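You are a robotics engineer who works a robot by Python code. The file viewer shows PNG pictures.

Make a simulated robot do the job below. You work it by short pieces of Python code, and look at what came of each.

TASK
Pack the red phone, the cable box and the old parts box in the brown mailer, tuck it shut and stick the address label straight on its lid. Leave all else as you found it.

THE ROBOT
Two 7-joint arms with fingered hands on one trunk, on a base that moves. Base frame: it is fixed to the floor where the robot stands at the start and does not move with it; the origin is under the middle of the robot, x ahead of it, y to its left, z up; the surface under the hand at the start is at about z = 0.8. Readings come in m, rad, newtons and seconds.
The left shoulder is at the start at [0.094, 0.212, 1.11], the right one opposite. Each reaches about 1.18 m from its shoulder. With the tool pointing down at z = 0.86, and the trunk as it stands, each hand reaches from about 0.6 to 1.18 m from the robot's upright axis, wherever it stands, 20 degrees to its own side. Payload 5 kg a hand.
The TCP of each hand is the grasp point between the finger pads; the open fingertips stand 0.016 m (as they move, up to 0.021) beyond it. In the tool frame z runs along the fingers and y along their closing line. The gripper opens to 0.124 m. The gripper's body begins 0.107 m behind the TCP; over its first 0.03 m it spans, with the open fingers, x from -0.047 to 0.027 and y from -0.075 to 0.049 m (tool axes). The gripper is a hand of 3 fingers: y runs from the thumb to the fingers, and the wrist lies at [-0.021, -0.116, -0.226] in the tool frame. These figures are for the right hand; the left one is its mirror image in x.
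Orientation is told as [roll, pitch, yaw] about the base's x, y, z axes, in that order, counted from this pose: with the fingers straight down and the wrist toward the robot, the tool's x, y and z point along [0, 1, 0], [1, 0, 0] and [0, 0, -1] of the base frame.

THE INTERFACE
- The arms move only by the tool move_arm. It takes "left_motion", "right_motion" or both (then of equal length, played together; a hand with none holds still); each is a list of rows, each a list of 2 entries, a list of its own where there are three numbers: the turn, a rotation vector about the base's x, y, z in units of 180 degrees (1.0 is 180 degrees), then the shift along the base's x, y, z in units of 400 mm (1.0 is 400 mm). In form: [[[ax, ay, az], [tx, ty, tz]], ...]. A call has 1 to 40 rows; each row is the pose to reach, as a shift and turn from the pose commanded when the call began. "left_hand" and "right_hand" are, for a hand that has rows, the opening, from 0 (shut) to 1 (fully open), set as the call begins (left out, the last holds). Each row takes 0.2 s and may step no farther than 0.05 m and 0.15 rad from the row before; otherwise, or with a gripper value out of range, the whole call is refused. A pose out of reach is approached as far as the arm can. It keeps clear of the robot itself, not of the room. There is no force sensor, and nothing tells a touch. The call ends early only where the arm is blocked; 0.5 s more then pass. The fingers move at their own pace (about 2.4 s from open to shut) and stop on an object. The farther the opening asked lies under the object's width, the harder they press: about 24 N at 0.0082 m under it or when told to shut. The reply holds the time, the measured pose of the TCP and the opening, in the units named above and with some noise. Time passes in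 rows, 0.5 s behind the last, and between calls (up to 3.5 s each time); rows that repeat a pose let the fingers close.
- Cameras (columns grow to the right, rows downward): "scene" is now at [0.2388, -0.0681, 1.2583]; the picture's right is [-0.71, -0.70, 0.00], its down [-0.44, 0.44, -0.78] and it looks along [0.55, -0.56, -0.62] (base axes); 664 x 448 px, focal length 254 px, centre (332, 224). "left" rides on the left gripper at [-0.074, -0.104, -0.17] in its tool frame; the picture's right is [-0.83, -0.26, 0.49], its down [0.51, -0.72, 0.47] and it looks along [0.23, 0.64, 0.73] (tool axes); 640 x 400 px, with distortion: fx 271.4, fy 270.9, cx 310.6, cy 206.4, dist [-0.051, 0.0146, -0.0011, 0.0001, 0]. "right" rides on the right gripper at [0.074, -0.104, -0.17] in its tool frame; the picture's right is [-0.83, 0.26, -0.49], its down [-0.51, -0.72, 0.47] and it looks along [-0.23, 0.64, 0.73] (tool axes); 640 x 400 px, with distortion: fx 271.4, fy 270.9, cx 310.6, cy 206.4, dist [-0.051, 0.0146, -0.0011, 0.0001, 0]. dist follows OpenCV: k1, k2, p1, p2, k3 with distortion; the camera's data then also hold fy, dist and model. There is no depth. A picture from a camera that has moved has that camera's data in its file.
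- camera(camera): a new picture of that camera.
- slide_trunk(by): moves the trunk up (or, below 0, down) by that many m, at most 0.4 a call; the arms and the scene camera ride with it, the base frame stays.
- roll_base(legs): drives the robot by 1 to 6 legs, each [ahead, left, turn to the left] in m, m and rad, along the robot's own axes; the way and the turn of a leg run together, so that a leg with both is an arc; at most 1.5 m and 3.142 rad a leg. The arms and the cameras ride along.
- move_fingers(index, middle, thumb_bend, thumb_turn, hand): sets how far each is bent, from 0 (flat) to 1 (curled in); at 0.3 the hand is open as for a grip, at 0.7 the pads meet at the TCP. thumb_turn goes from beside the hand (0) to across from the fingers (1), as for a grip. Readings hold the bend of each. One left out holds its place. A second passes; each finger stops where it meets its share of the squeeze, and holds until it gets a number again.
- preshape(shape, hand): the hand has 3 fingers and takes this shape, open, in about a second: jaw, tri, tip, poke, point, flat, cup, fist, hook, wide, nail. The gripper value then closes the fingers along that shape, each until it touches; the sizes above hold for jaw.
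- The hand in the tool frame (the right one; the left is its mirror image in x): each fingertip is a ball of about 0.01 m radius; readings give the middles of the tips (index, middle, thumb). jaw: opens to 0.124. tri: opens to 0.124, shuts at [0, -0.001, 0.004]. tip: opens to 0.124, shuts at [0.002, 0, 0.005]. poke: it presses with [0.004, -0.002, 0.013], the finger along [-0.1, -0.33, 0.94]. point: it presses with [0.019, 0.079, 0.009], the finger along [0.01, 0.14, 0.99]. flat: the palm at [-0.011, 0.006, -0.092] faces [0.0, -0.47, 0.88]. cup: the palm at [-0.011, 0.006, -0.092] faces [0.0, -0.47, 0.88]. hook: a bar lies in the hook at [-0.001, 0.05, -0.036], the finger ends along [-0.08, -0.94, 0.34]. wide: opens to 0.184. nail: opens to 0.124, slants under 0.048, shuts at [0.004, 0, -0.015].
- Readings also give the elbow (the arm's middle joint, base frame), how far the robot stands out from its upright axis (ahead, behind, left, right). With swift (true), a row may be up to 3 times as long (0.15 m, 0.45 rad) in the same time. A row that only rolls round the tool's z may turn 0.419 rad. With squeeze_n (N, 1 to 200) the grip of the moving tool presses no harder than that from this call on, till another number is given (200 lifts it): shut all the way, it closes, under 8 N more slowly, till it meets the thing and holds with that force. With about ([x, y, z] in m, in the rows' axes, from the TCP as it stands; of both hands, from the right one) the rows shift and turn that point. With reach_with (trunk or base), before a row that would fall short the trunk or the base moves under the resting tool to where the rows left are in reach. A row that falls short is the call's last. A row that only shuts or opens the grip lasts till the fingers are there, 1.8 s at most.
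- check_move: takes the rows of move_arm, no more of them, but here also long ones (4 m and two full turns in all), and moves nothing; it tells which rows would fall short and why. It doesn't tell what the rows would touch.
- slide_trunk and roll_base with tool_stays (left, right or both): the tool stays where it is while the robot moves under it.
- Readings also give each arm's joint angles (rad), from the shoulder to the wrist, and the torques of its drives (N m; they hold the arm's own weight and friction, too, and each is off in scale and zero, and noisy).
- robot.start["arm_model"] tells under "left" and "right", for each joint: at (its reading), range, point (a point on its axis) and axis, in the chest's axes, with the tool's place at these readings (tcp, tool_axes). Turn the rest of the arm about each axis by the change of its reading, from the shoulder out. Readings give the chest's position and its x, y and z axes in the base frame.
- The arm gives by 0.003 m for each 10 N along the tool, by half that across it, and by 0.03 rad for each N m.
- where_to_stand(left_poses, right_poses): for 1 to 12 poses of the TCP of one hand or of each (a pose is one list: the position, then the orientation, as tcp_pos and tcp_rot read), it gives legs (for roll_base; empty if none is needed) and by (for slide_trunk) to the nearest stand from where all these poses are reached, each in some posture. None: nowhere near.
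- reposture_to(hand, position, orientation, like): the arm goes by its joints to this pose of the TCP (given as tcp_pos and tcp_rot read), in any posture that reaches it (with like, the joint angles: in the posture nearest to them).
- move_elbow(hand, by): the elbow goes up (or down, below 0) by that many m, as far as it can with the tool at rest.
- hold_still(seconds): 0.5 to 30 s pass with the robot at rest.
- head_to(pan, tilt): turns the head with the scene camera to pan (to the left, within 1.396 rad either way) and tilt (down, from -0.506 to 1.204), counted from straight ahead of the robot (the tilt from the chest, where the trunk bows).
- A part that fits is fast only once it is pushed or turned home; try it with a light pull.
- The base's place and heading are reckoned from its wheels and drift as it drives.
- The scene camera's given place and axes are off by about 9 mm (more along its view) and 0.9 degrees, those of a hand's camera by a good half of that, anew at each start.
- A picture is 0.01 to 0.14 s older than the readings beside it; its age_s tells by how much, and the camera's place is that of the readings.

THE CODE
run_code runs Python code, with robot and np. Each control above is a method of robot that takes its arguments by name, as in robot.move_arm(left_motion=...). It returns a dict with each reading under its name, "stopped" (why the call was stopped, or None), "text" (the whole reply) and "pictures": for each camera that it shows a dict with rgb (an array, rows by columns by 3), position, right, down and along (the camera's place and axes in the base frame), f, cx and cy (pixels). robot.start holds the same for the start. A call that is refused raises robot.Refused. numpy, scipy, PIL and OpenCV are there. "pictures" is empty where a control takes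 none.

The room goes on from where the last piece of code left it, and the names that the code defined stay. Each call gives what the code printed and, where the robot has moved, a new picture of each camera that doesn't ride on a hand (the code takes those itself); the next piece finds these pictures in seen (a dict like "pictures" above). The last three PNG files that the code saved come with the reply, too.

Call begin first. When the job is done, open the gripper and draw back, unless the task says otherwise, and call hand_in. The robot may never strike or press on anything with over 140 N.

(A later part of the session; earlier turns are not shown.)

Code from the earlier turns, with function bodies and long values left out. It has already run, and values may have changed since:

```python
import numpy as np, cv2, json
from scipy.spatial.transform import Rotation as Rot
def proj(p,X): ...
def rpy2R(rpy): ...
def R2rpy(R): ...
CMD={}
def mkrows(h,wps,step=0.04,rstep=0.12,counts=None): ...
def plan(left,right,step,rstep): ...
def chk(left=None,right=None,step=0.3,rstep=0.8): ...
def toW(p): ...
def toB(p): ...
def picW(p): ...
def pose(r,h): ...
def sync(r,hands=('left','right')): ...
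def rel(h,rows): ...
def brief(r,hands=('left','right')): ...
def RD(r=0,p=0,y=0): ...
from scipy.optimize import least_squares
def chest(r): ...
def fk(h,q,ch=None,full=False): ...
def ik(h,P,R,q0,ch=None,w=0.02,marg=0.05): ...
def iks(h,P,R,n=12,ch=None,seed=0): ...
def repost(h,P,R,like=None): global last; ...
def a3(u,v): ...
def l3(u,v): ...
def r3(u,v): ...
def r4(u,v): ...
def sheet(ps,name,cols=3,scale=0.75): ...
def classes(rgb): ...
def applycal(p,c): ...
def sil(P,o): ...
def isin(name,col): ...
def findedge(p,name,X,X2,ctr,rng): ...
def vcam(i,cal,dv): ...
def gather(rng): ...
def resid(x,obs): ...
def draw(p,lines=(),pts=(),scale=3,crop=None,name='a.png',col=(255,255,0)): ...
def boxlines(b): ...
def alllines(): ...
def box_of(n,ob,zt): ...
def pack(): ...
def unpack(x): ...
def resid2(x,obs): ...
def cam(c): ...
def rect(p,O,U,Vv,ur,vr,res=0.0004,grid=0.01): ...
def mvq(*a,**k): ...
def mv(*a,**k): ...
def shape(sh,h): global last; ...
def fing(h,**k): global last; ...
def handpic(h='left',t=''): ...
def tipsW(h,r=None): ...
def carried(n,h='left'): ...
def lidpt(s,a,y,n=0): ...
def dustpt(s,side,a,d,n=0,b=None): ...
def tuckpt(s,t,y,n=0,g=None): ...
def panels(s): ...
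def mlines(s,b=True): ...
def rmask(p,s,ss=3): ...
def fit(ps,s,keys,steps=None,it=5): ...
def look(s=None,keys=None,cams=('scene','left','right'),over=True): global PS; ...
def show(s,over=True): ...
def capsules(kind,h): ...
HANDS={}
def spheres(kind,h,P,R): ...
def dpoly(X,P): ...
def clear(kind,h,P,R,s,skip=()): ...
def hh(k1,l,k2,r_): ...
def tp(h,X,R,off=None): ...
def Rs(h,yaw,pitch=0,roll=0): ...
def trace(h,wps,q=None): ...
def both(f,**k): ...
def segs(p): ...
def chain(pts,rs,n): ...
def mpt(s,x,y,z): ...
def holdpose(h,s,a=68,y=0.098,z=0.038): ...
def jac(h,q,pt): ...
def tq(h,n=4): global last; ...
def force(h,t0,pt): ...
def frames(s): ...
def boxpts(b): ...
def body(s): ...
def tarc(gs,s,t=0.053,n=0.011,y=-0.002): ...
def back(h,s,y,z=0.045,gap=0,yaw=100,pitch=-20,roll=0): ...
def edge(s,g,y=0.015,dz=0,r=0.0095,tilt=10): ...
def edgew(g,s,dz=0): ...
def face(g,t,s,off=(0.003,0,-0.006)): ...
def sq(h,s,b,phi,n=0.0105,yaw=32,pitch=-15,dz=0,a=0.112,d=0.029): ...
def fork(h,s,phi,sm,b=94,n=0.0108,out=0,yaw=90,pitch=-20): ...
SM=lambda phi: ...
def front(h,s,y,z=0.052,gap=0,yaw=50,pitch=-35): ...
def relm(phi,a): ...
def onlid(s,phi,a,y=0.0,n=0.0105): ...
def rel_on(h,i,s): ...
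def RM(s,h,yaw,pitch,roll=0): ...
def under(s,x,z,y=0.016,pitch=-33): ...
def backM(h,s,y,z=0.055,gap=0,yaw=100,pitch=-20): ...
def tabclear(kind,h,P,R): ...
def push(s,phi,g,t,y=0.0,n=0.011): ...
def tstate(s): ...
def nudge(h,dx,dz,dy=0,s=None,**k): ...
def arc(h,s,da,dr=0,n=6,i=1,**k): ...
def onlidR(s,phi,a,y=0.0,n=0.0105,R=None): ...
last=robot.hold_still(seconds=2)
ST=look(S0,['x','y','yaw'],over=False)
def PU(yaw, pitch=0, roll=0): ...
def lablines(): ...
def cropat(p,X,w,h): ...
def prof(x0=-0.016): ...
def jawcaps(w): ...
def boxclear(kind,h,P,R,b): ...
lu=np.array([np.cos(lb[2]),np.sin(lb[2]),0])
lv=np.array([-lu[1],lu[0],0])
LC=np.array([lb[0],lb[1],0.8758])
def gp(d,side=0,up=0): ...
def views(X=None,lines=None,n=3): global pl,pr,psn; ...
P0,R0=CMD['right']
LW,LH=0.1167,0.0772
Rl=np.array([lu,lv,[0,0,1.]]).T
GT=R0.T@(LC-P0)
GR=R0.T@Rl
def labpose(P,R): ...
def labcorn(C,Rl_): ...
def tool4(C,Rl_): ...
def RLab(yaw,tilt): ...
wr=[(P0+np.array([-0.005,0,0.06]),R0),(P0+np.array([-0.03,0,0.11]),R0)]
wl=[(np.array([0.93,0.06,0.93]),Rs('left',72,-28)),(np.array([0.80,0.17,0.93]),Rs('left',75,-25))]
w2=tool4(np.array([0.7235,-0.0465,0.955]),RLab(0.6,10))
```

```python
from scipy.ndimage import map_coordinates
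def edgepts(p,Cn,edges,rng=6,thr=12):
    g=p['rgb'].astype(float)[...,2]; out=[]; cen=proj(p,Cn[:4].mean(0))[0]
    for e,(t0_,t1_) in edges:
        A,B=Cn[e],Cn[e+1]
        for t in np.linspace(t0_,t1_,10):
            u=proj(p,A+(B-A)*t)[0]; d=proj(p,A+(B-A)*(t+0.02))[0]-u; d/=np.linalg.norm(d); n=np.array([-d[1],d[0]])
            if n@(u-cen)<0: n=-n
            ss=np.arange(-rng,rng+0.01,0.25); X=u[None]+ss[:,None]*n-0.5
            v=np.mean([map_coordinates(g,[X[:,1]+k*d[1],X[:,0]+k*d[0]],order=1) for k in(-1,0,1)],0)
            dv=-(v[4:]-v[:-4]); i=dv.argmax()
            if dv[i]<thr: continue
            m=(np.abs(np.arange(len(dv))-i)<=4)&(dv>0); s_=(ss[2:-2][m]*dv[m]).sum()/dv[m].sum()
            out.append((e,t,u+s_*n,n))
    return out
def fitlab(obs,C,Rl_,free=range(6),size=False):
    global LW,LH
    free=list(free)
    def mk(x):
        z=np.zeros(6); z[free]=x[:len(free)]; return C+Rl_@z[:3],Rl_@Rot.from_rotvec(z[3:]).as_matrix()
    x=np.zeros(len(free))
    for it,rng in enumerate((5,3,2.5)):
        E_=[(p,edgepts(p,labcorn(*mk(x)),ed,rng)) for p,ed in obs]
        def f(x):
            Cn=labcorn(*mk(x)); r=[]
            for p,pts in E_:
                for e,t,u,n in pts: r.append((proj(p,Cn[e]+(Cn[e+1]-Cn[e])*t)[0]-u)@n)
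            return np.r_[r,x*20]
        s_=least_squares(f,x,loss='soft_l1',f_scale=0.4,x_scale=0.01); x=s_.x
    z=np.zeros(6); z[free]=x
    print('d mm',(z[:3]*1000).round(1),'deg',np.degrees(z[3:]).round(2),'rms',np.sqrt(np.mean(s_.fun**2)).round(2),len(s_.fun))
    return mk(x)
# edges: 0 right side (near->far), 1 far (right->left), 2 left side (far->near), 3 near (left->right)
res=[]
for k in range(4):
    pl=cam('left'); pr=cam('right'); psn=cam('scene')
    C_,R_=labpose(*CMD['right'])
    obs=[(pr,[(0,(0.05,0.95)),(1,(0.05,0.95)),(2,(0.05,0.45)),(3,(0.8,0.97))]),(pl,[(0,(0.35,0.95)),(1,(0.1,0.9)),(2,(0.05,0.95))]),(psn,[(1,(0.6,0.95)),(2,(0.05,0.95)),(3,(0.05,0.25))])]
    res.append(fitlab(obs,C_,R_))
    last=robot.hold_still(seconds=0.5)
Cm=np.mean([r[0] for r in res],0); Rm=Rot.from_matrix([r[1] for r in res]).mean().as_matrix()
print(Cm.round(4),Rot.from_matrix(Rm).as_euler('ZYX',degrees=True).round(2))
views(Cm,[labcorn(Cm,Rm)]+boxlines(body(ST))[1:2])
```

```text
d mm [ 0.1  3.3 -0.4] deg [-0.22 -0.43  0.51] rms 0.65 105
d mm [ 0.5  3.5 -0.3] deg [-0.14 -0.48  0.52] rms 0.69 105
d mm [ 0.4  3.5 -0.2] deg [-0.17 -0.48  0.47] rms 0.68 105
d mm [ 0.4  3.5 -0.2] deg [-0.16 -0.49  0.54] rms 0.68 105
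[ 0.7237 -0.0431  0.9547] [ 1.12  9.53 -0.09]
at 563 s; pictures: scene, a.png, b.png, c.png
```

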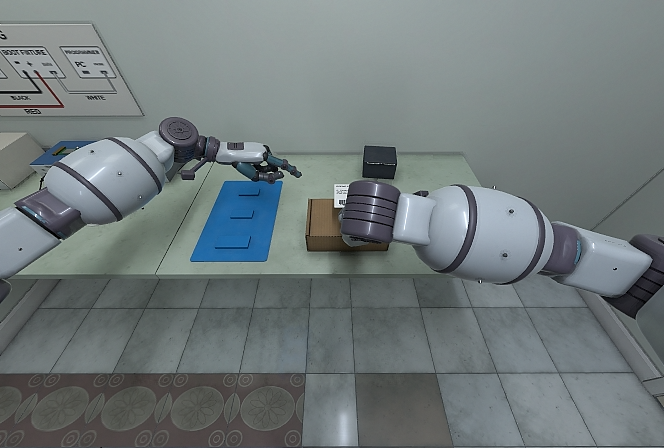

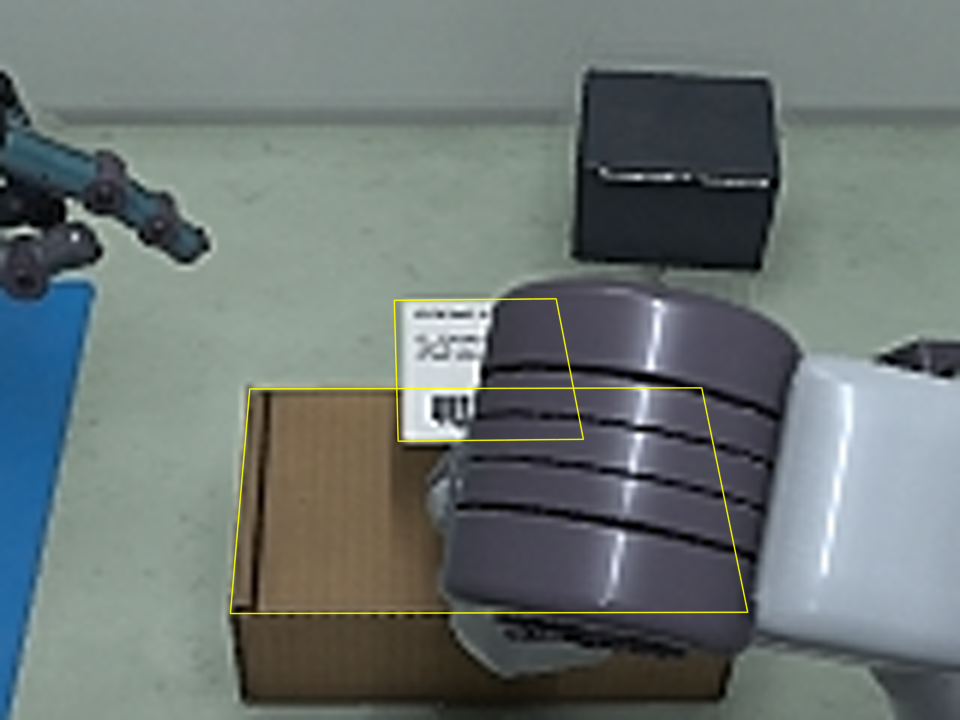

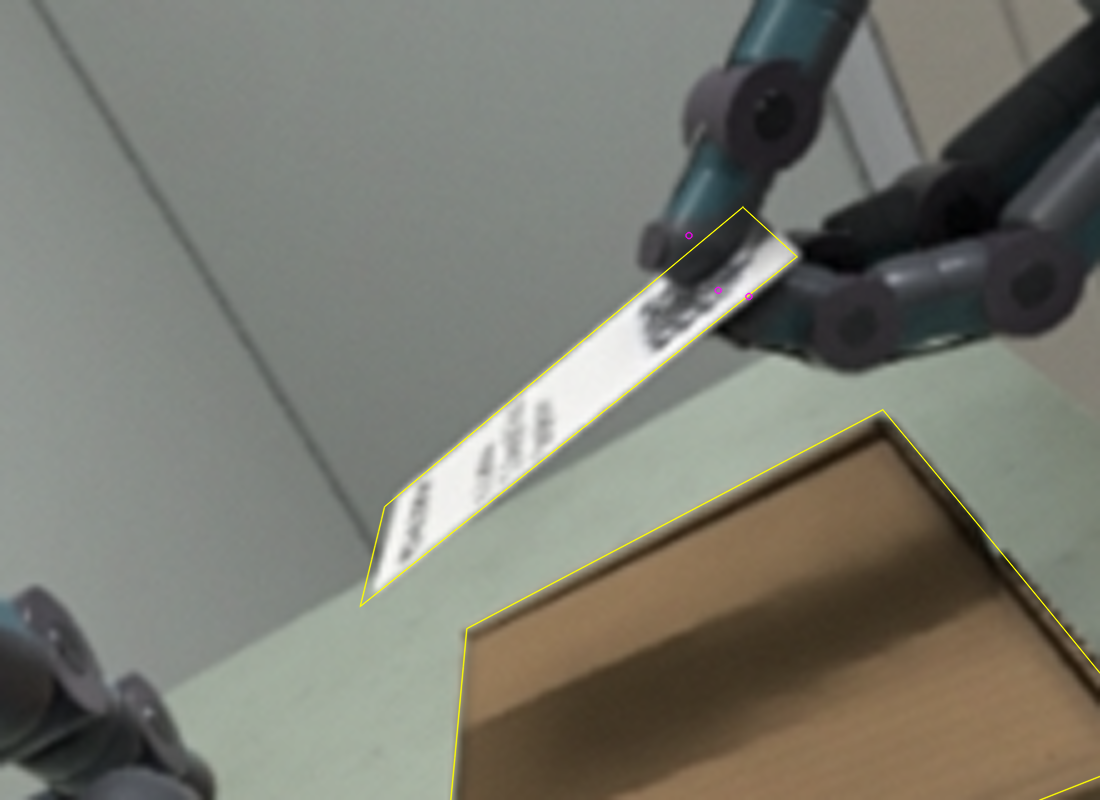

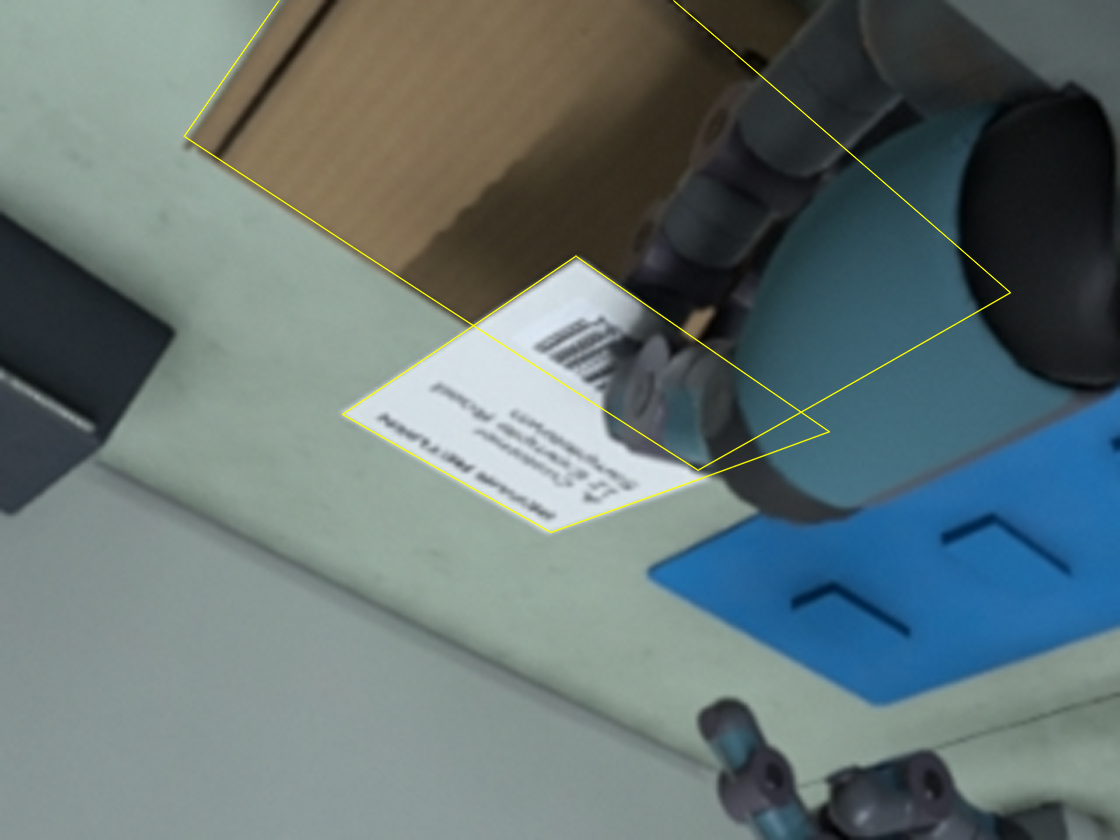

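```python
Pc,Rc=CMD['right']; GT=Rc.T@(Cm-np.array([0,0.0008,0])-Pc); GR=Rc.T@Rm
HANDS['jaw0']=jawcaps(-0.004)
def place(tilt,dz=0,xf=0.0585,yaw=None,y=0):
    Rl_=RLab(ST['yaw'] if yaw is None else yaw,tilt); F_=mpt(ST,xf,y,0.0725+dz); return tool4(F_-Rl_[:,0]*LW/2,Rl_)
for tl in (16,18,20,22,24): w=place(tl); print(tl,w[0].round(4),clear('jaw0','right',*w,ST))
TL=21
trace('right',[place(TL,0.005)])
mv(right=[place(TL,0.03),place(TL,0.006)],step=0.008,rstep=0.05)
mv(left=(np.array([0.79,0.12,0.89]),Rs('left',75,-25)),step=0.015,quiet=True)
def lv_(): 
    C_,R_=labpose(*CMD['right']); views(C_,[labcorn(C_,R_)]+boxlines(body(ST))[1:2])
lv_()
```

```text
16 [ 0.6802 -0.0507  0.9027] {'lid': (-4, 'idx1'), 'T': (-4, 'idx1'), 'wF': (-5, 'idx1')}
18 [ 0.6813 -0.0507  0.9062] {'lid': (1, 'idx1'), 'T': (1, 'idx1'), 'wF': (-1, 'idx1')}
20 [ 0.6826 -0.0507  0.9097] {'lid': (5, 'idx1'), 'T': (5, 'idx1'), 'wF': (4, 'idx1')}
22 [ 0.6839 -0.0507  0.9132] {'lid': (10, 'idx1'), 'T': (10, 'idx1'), 'wF': (8, 'idx1')}
24 [ 0.6854 -0.0506  0.9166] {'lid': (14, 'idx1'), 'T': (14, 'idx1'), 'wF': (13, 'idx1')}
right [ 1.44  0.67 -1.29  2.13  0.72 -1.51 -1.92] marg 0.38 0.0 0.0
right pos [ 0.6836 -0.0511  0.9175] rpy [  -7.    64.5 -178.5] w 0.0005 err [ 0.0004 -0.0004  0.    ] rerr [-0.   0.1 -0.1] j [1.44, 0.672, -1.288, 2.128, 0.724, -1.508, -1.916] elb [ 0.4099 -0.4839  1.0648]
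t 565.0 stopped None
at 566 s; pictures: scene, a.png, b.png, c.png
```

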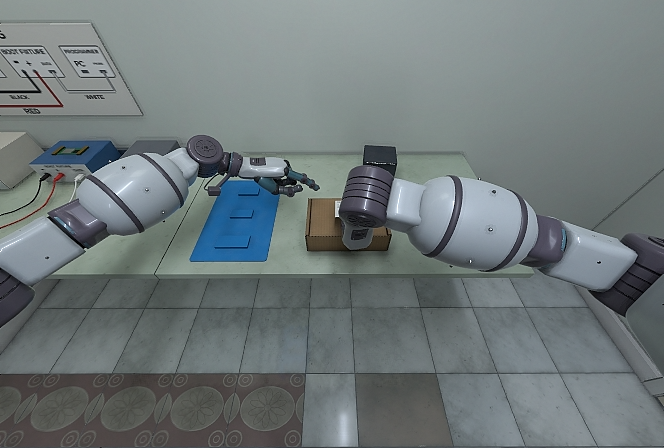

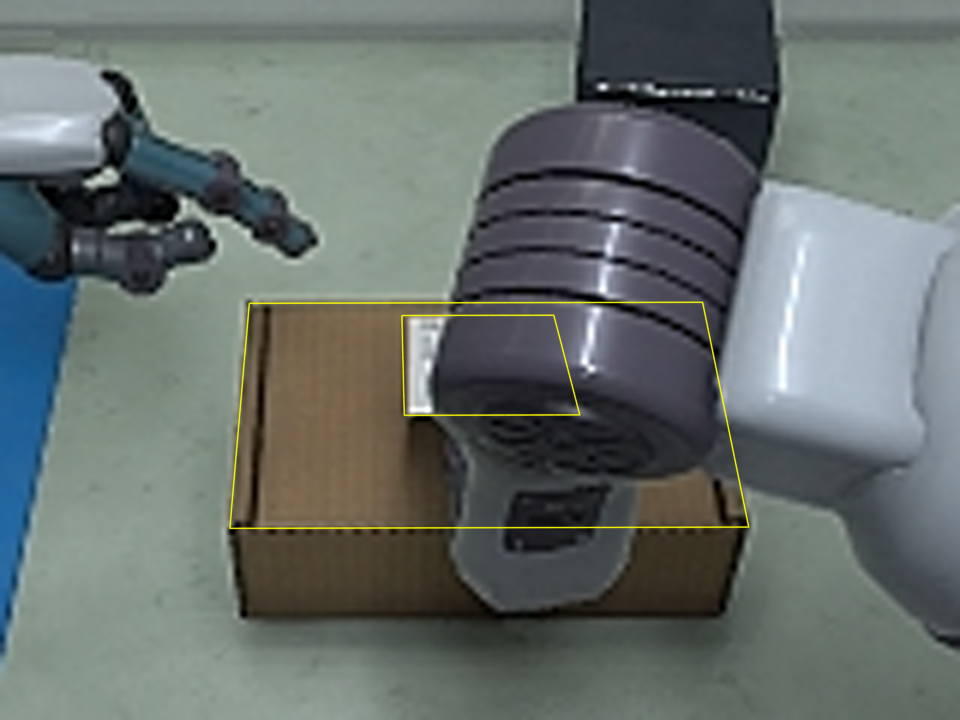

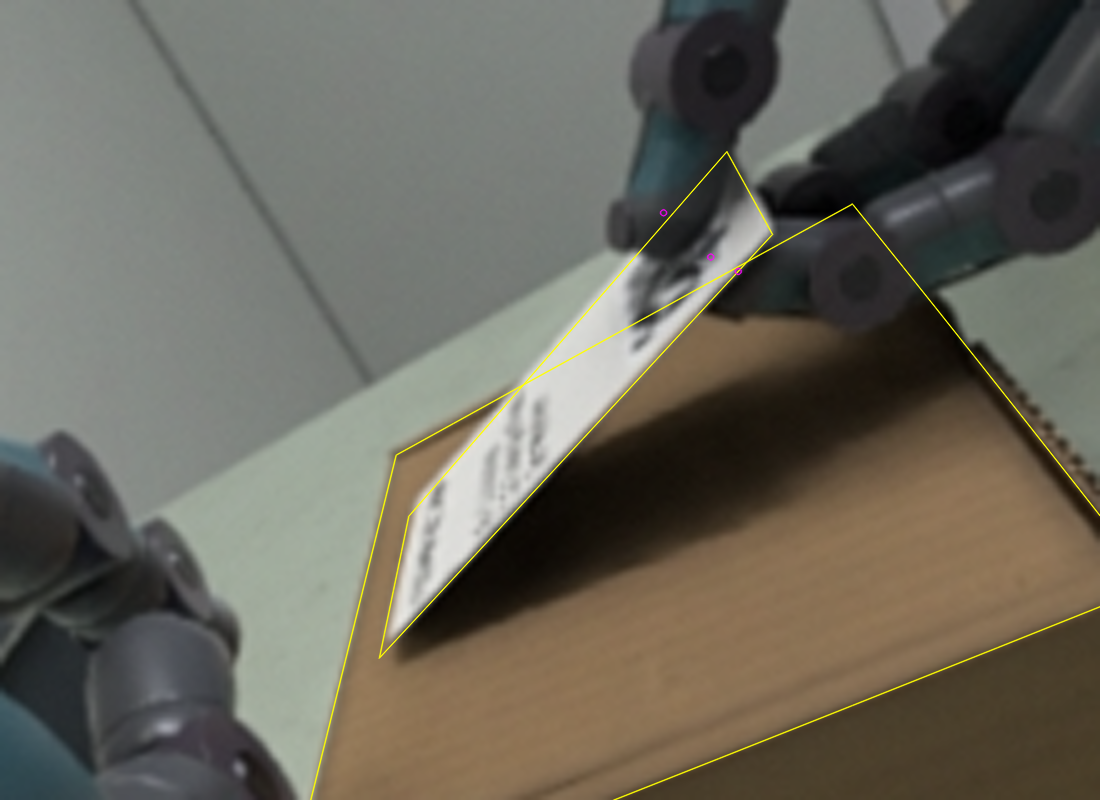

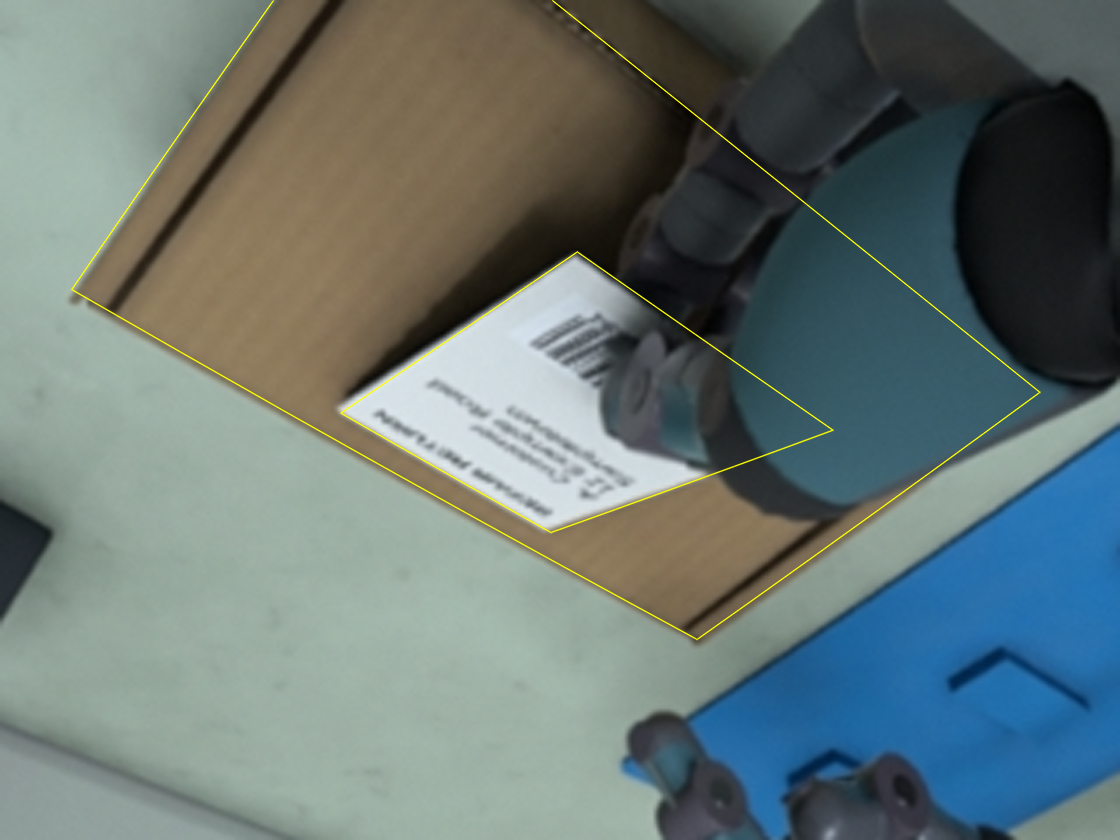

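```python
mv(right=place(TL,-0.001,xf=0.059),step=0.002)
RLp=RM(ST,'left',85,-8)
def lfin(x,y,z): return tp('left',mpt(ST,x,y,z),RLp)
wl=[lfin(0.047,0.05,0.125),lfin(0.047,0.0,0.11)]
for a in wl: print(hh('point',a,'jaw0',CMD['right']),clear('point','left',*a,ST))
trace('left',wl)
lv_()
```

```text
right pos [ 0.6839 -0.0504  0.9095] rpy [  -7.    64.3 -178.5] w 0.0005 err [ 0.0002  0.0003 -0.001 ] rerr [-0.   0.2 -0.1] j [1.435, 0.674, -1.293, 2.124, 0.714, -1.501, -1.916] elb [ 0.4068 -0.4856  1.0609]
t 567.4 stopped None
(76, 'idx2', 'th2') {}
(59, 'idx1', 'th2') {}
left [ 1.6   0.69 -1.24  1.44  1.86 -1.06 -0.94] marg 0.95 0.0 0.0
left [ 1.6   0.62 -1.27  1.43  1.82 -1.02 -0.89] marg 0.99 0.0 0.0
at 567 s; pictures: scene, a.png, b.png, c.png
```

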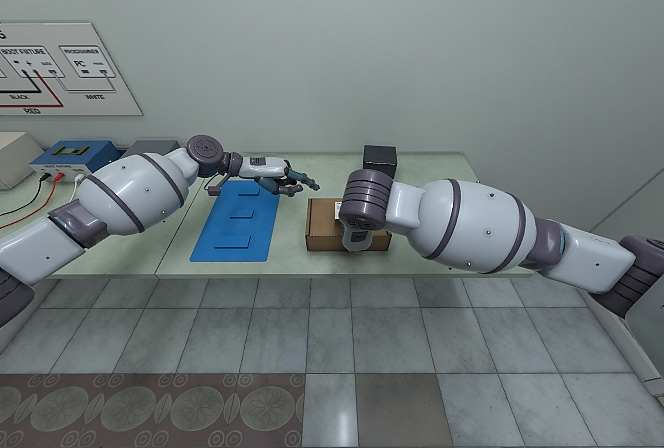

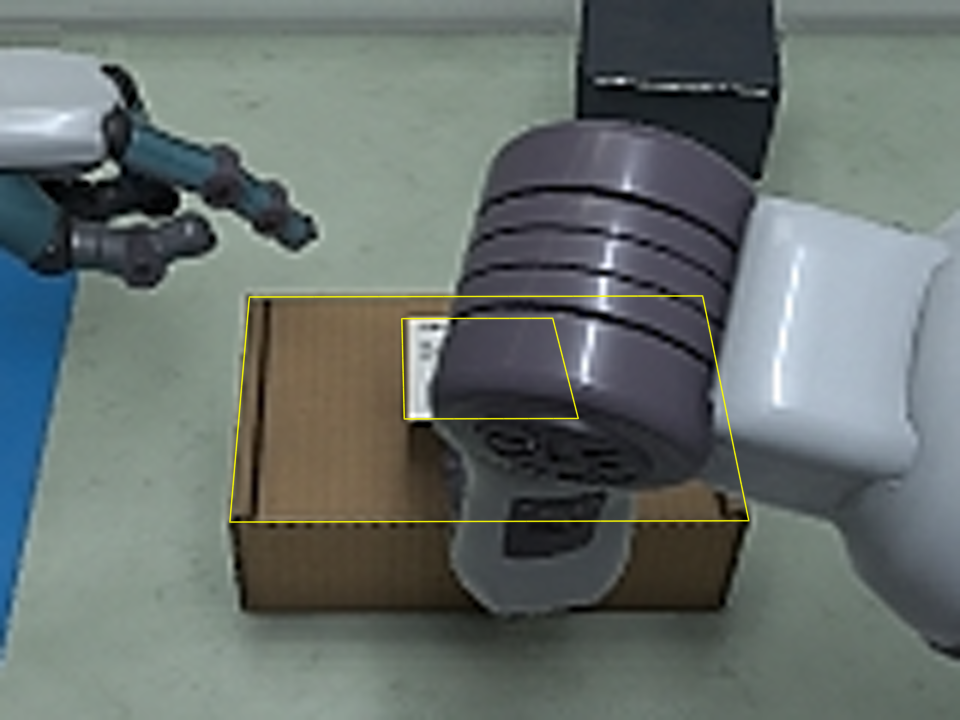

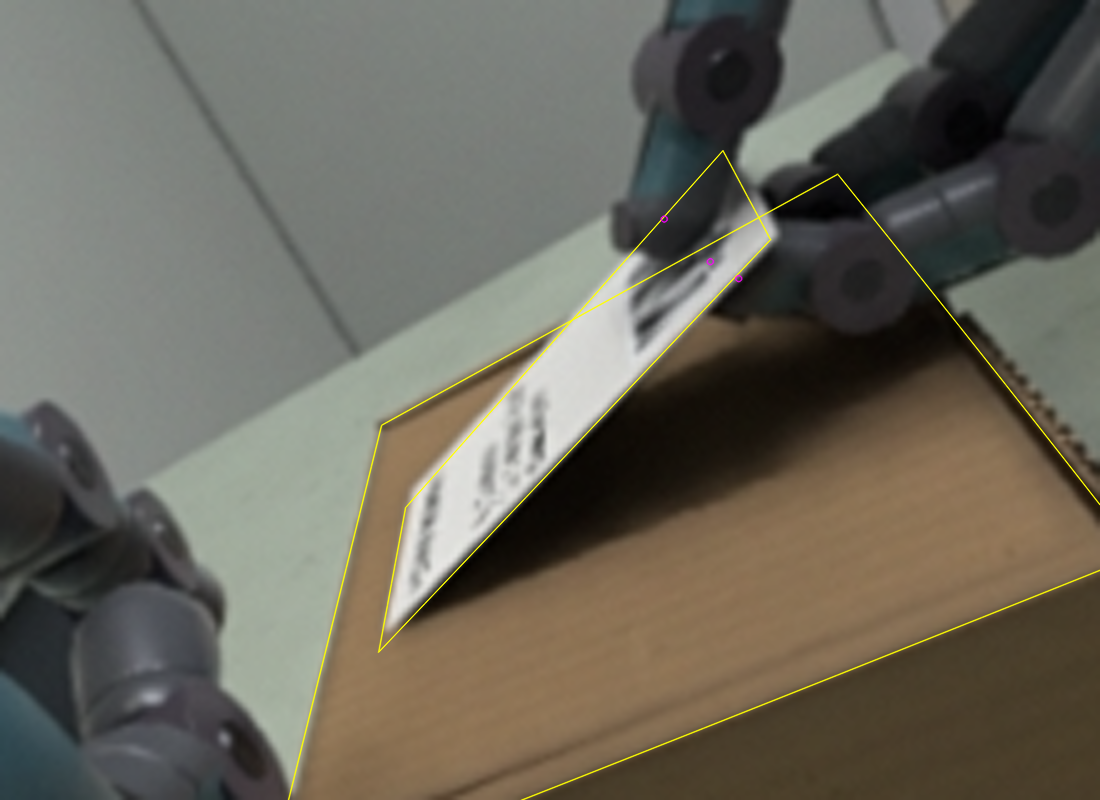

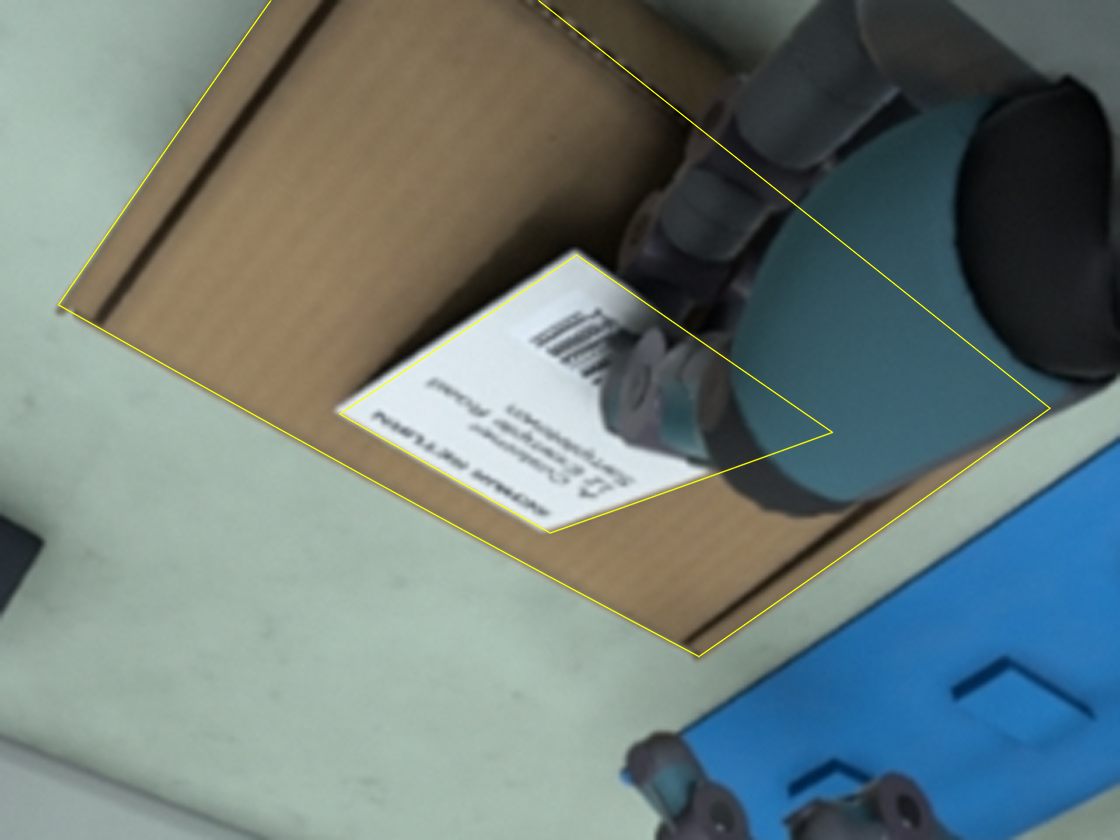

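```python
mv(left=[lfin(0.051,0.05,0.125),lfin(0.051,0.0,0.11),lfin(0.051,0.0,0.094)],step=0.012)
mv(left=lfin(0.051,0.0,0.090),step=0.002,quiet=True)
t0l=tq('left',3)
for z in (0.086,0.084,0.082):
    mv(left=lfin(0.051,0.0,z),step=0.002,quiet=True)
    F=force('left',t0l,tipsW('left')[0]); print(z,tipsW('left')[0].round(4),last['left_fingertips'][0],last['right_fingertips'])
    if F[2]<-4: break
lv_()
```

```text
left pos [0.7853 0.0328 0.8832] rpy [  0.   -7.9 -84.5] w 0.0004 err [-0.0006  0.      0.0001] rerr [ 0.1  0.  -0.1] j [1.587, 0.602, -1.288, 1.396, 1.826, -1.002, -0.916] elb [0.4447 0.4533 1.1112]
t 570.1 stopped None
dtau [-1.1 -1.2 -0.2 -0.4 -0.2 -0.2 -0. ] F [ 0.4 -1.1 -0.9]
0.086 [ 0.7746 -0.0448  0.886 ] [-0.0187, 0.0768, 0.0] [[0.0083, 0.008, 0.0046], [-0.015, 0.0089, 0.0039], [0.0009, -0.0079, 0.0024]]
dtau [-2.  -1.2 -2.  -0.4 -0.2 -0.4 -0.1] F [ 0.7 -2.3 -3.3]
0.084 [ 0.7744 -0.0453  0.8832] [-0.0187, 0.0777, 0.0001] [[0.0083, 0.008, 0.0046], [-0.015, 0.0089, 0.0039], [0.0009, -0.0079, 0.0024]]
dtau [-3.6 -0.9 -3.2 -0.1 -0.5 -0.8 -0.2] F [-2.1 -0.5 -3.6]
0.082 [ 0.7744 -0.0444  0.8827] [-0.0186, 0.0766, 0.0013] [[0.0083, 0.008, 0.0046], [-0.015, 0.0089, 0.0039], [0.0009, -0.0079, 0.0024]]
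at 580 s; pictures: scene, a.png, b.png, c.png
```

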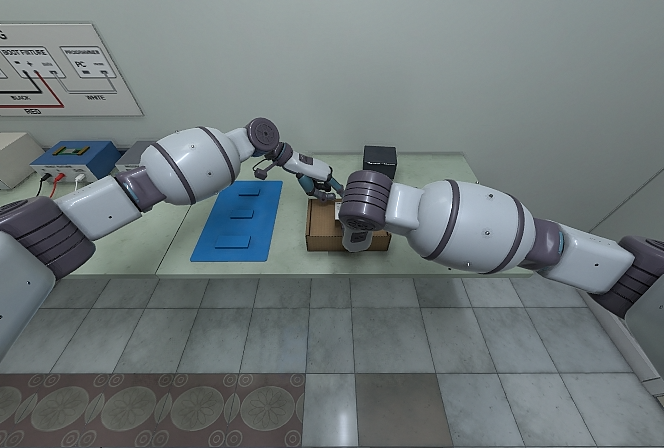

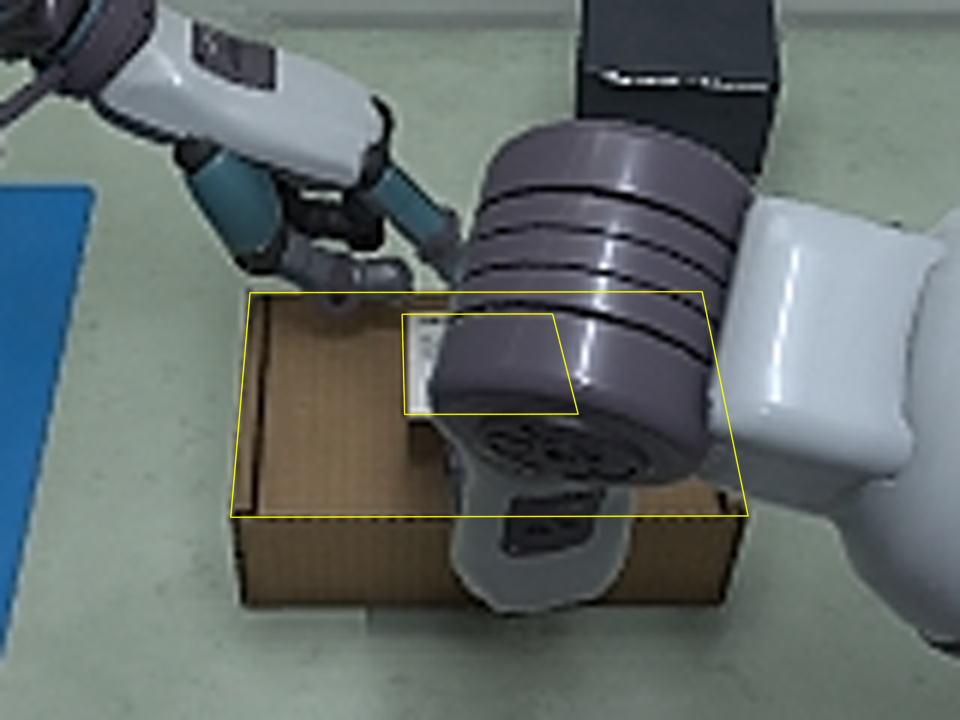

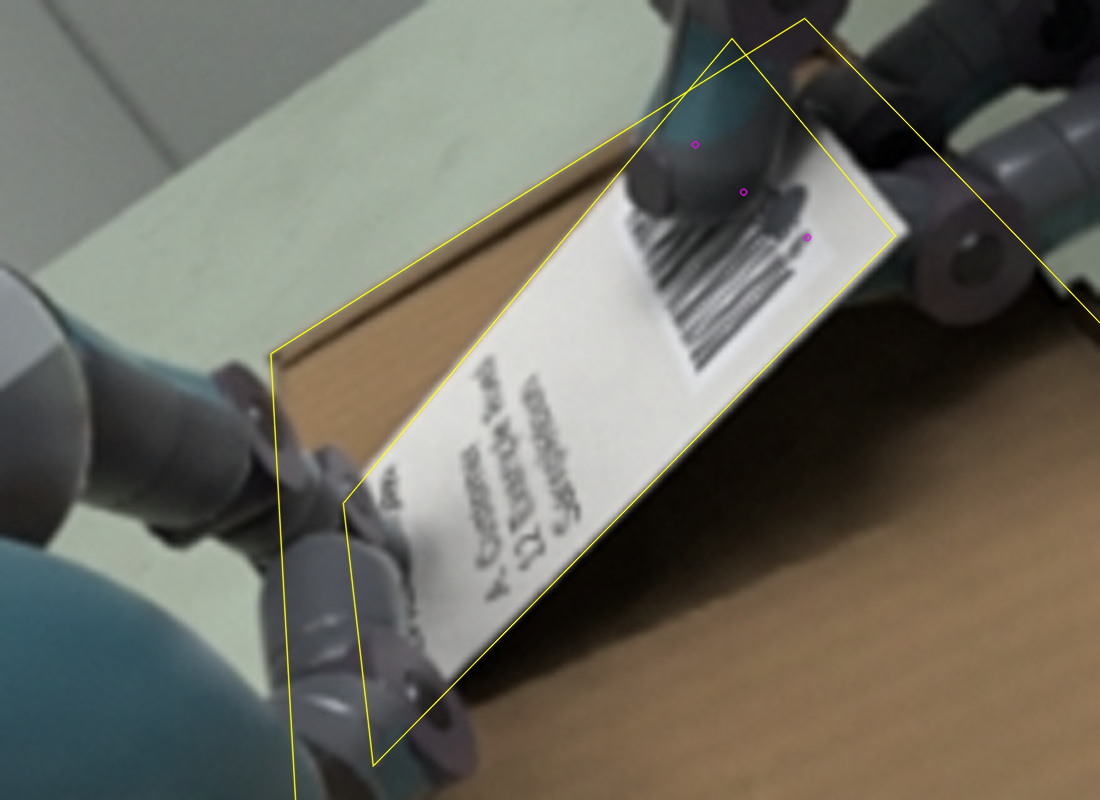

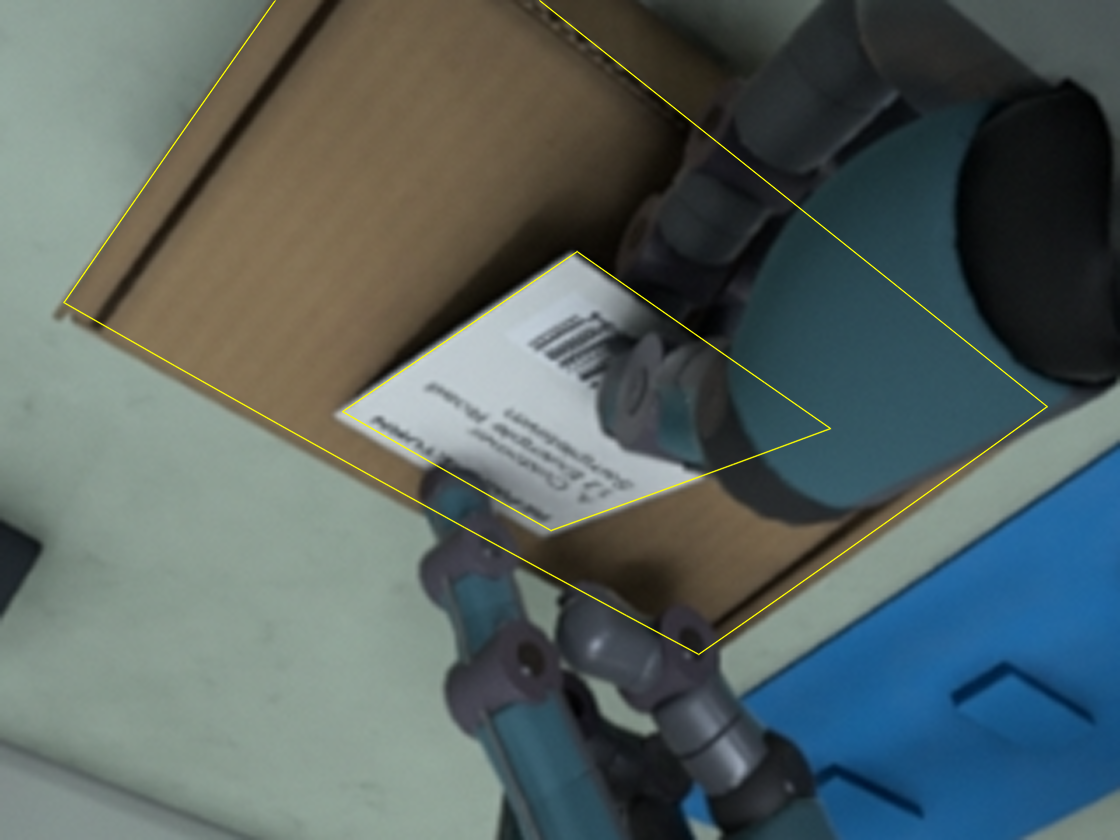

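```python
fing('right',thumb_bend=0.55)
lv_(); print(tipsW('right').round(4))
```

```text
[0.7, 0.7, 0.6, 1.0] [[0.0095, 0.0084, 0.0039], [-0.015, 0.0089, 0.0039], [-0.002, -0.0325, 0.0036]] None
[[ 0.6839 -0.0613  0.9008]
 [ 0.6804 -0.0371  0.9016]
 [ 0.6998 -0.0495  0.9384]]
at 581 s; pictures: scene, a.png, b.png, c.png
```

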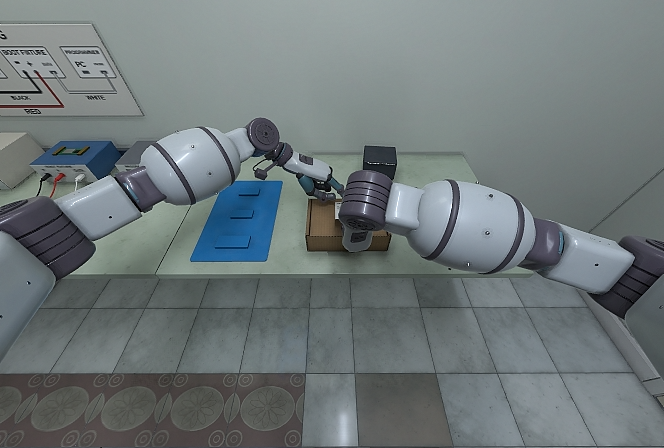

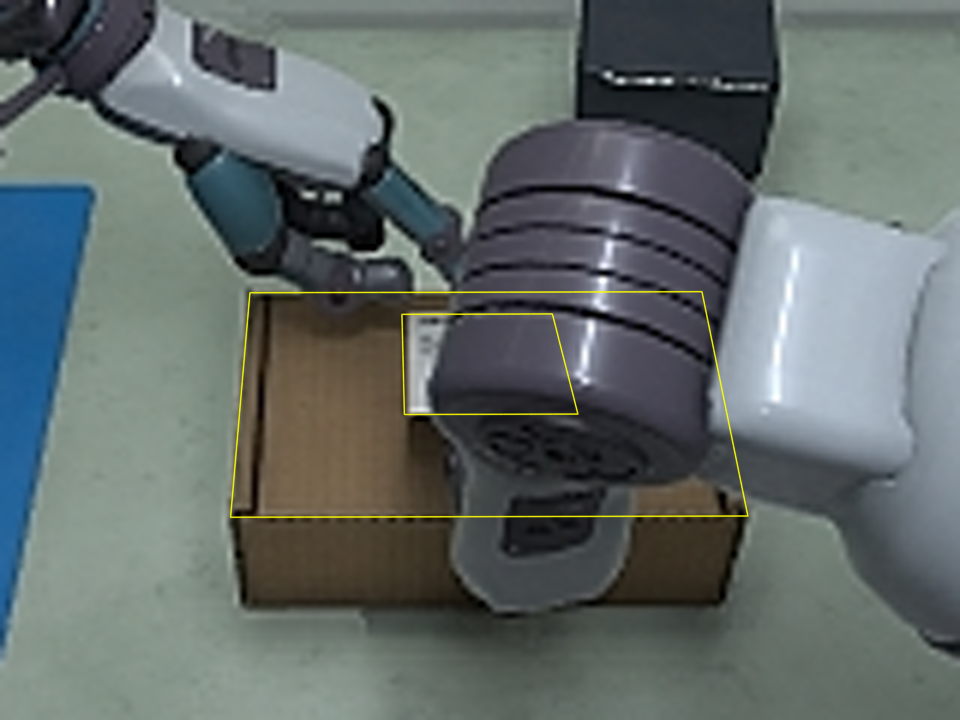

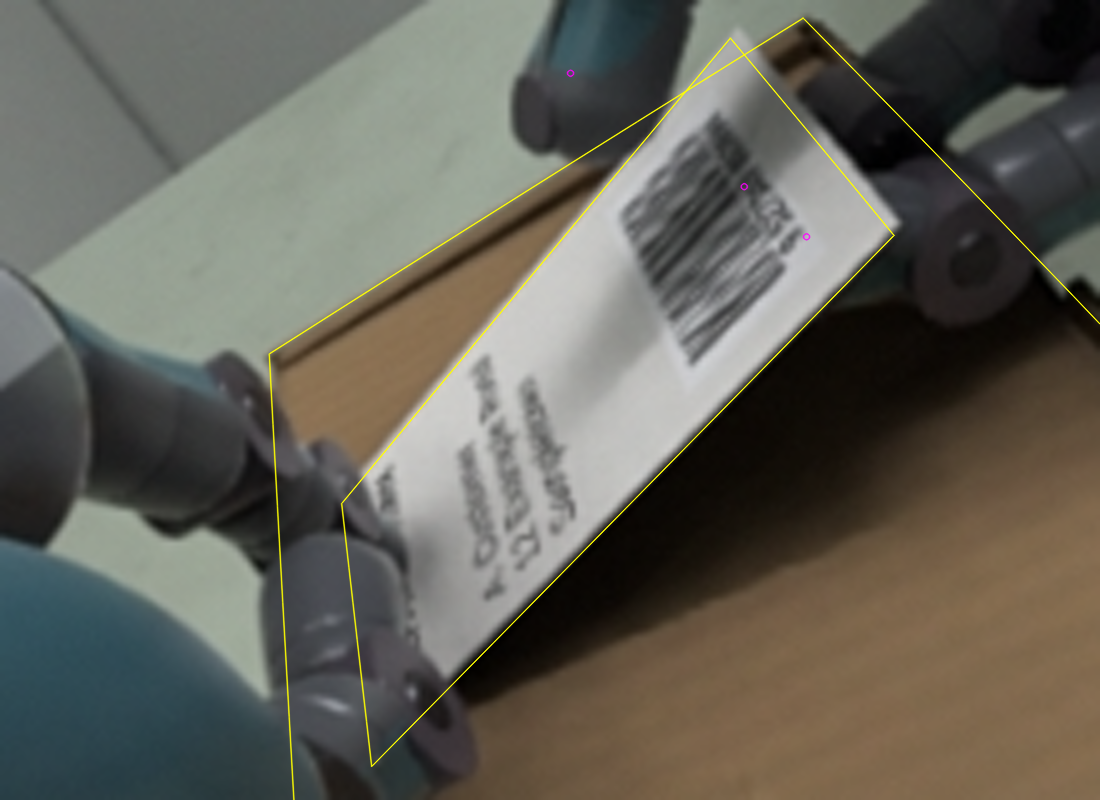

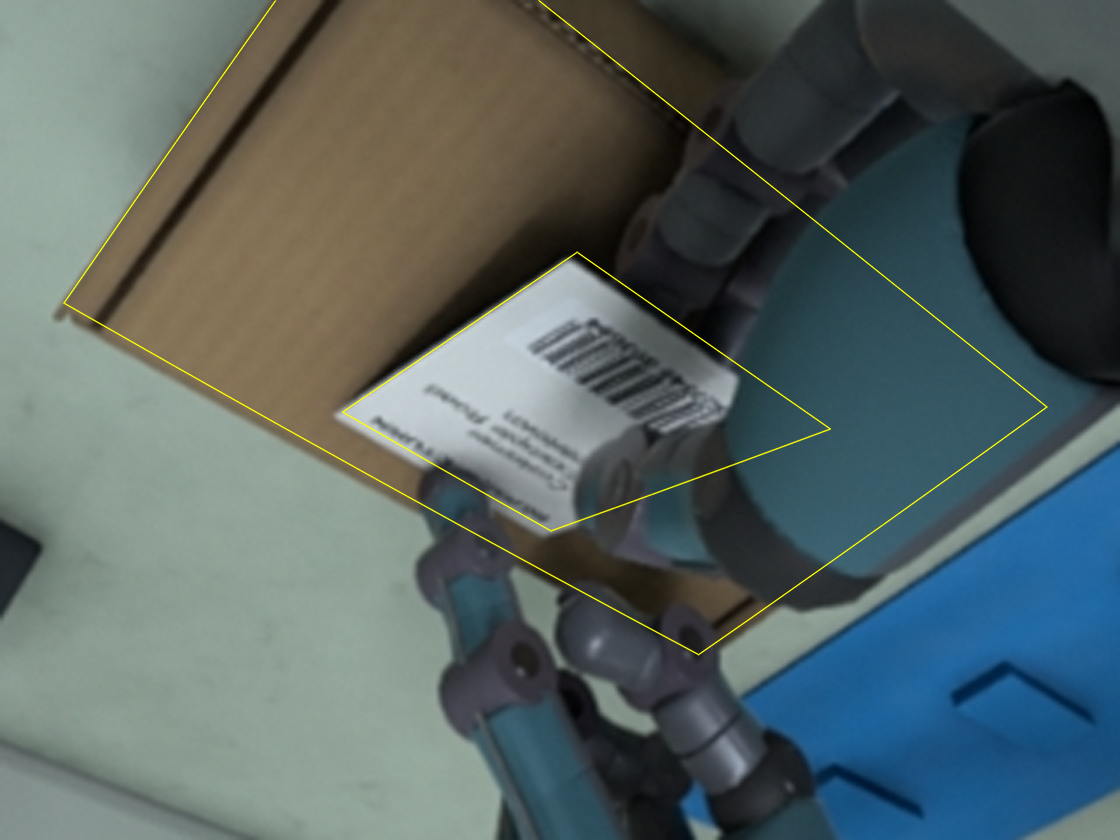

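```python
def target_lines(): 
    C_=mpt(ST,0.001,0,0.072); return [labcorn(C_,RLab(ST['yaw'],0))]+boxlines(body(ST))[1:2]
Pr0,Rr0=CMD['right']; C,ex,ey,ez,*_=frames(ST)
for d,dz in((0.014,0.002),(0.03,0.006),(0.045,0.006)): print(clear('jaw0','right',Pr0-ex*d-ez*dz,Rr0,ST))
mv(right=(Pr0-ex*0.014-ez*0.002,Rr0),left=lfin(0.051,0,0.0815),step=0.002,quiet=True)
views(mpt(ST,0,0,0.085),target_lines())
```

```text
{'lid': (6, 'idx1'), 'T': (6, 'idx1'), 'wF': (5, 'idx1')}
{'lid': (8, 'idx2'), 'T': (8, 'idx2'), 'wF': (5, 'idx1')}
{'lid': (15, 'idx2'), 'T': (15, 'idx2'), 'wF': (13, 'idx2')}
at 583 s; pictures: scene, a.png, b.png, c.png
```

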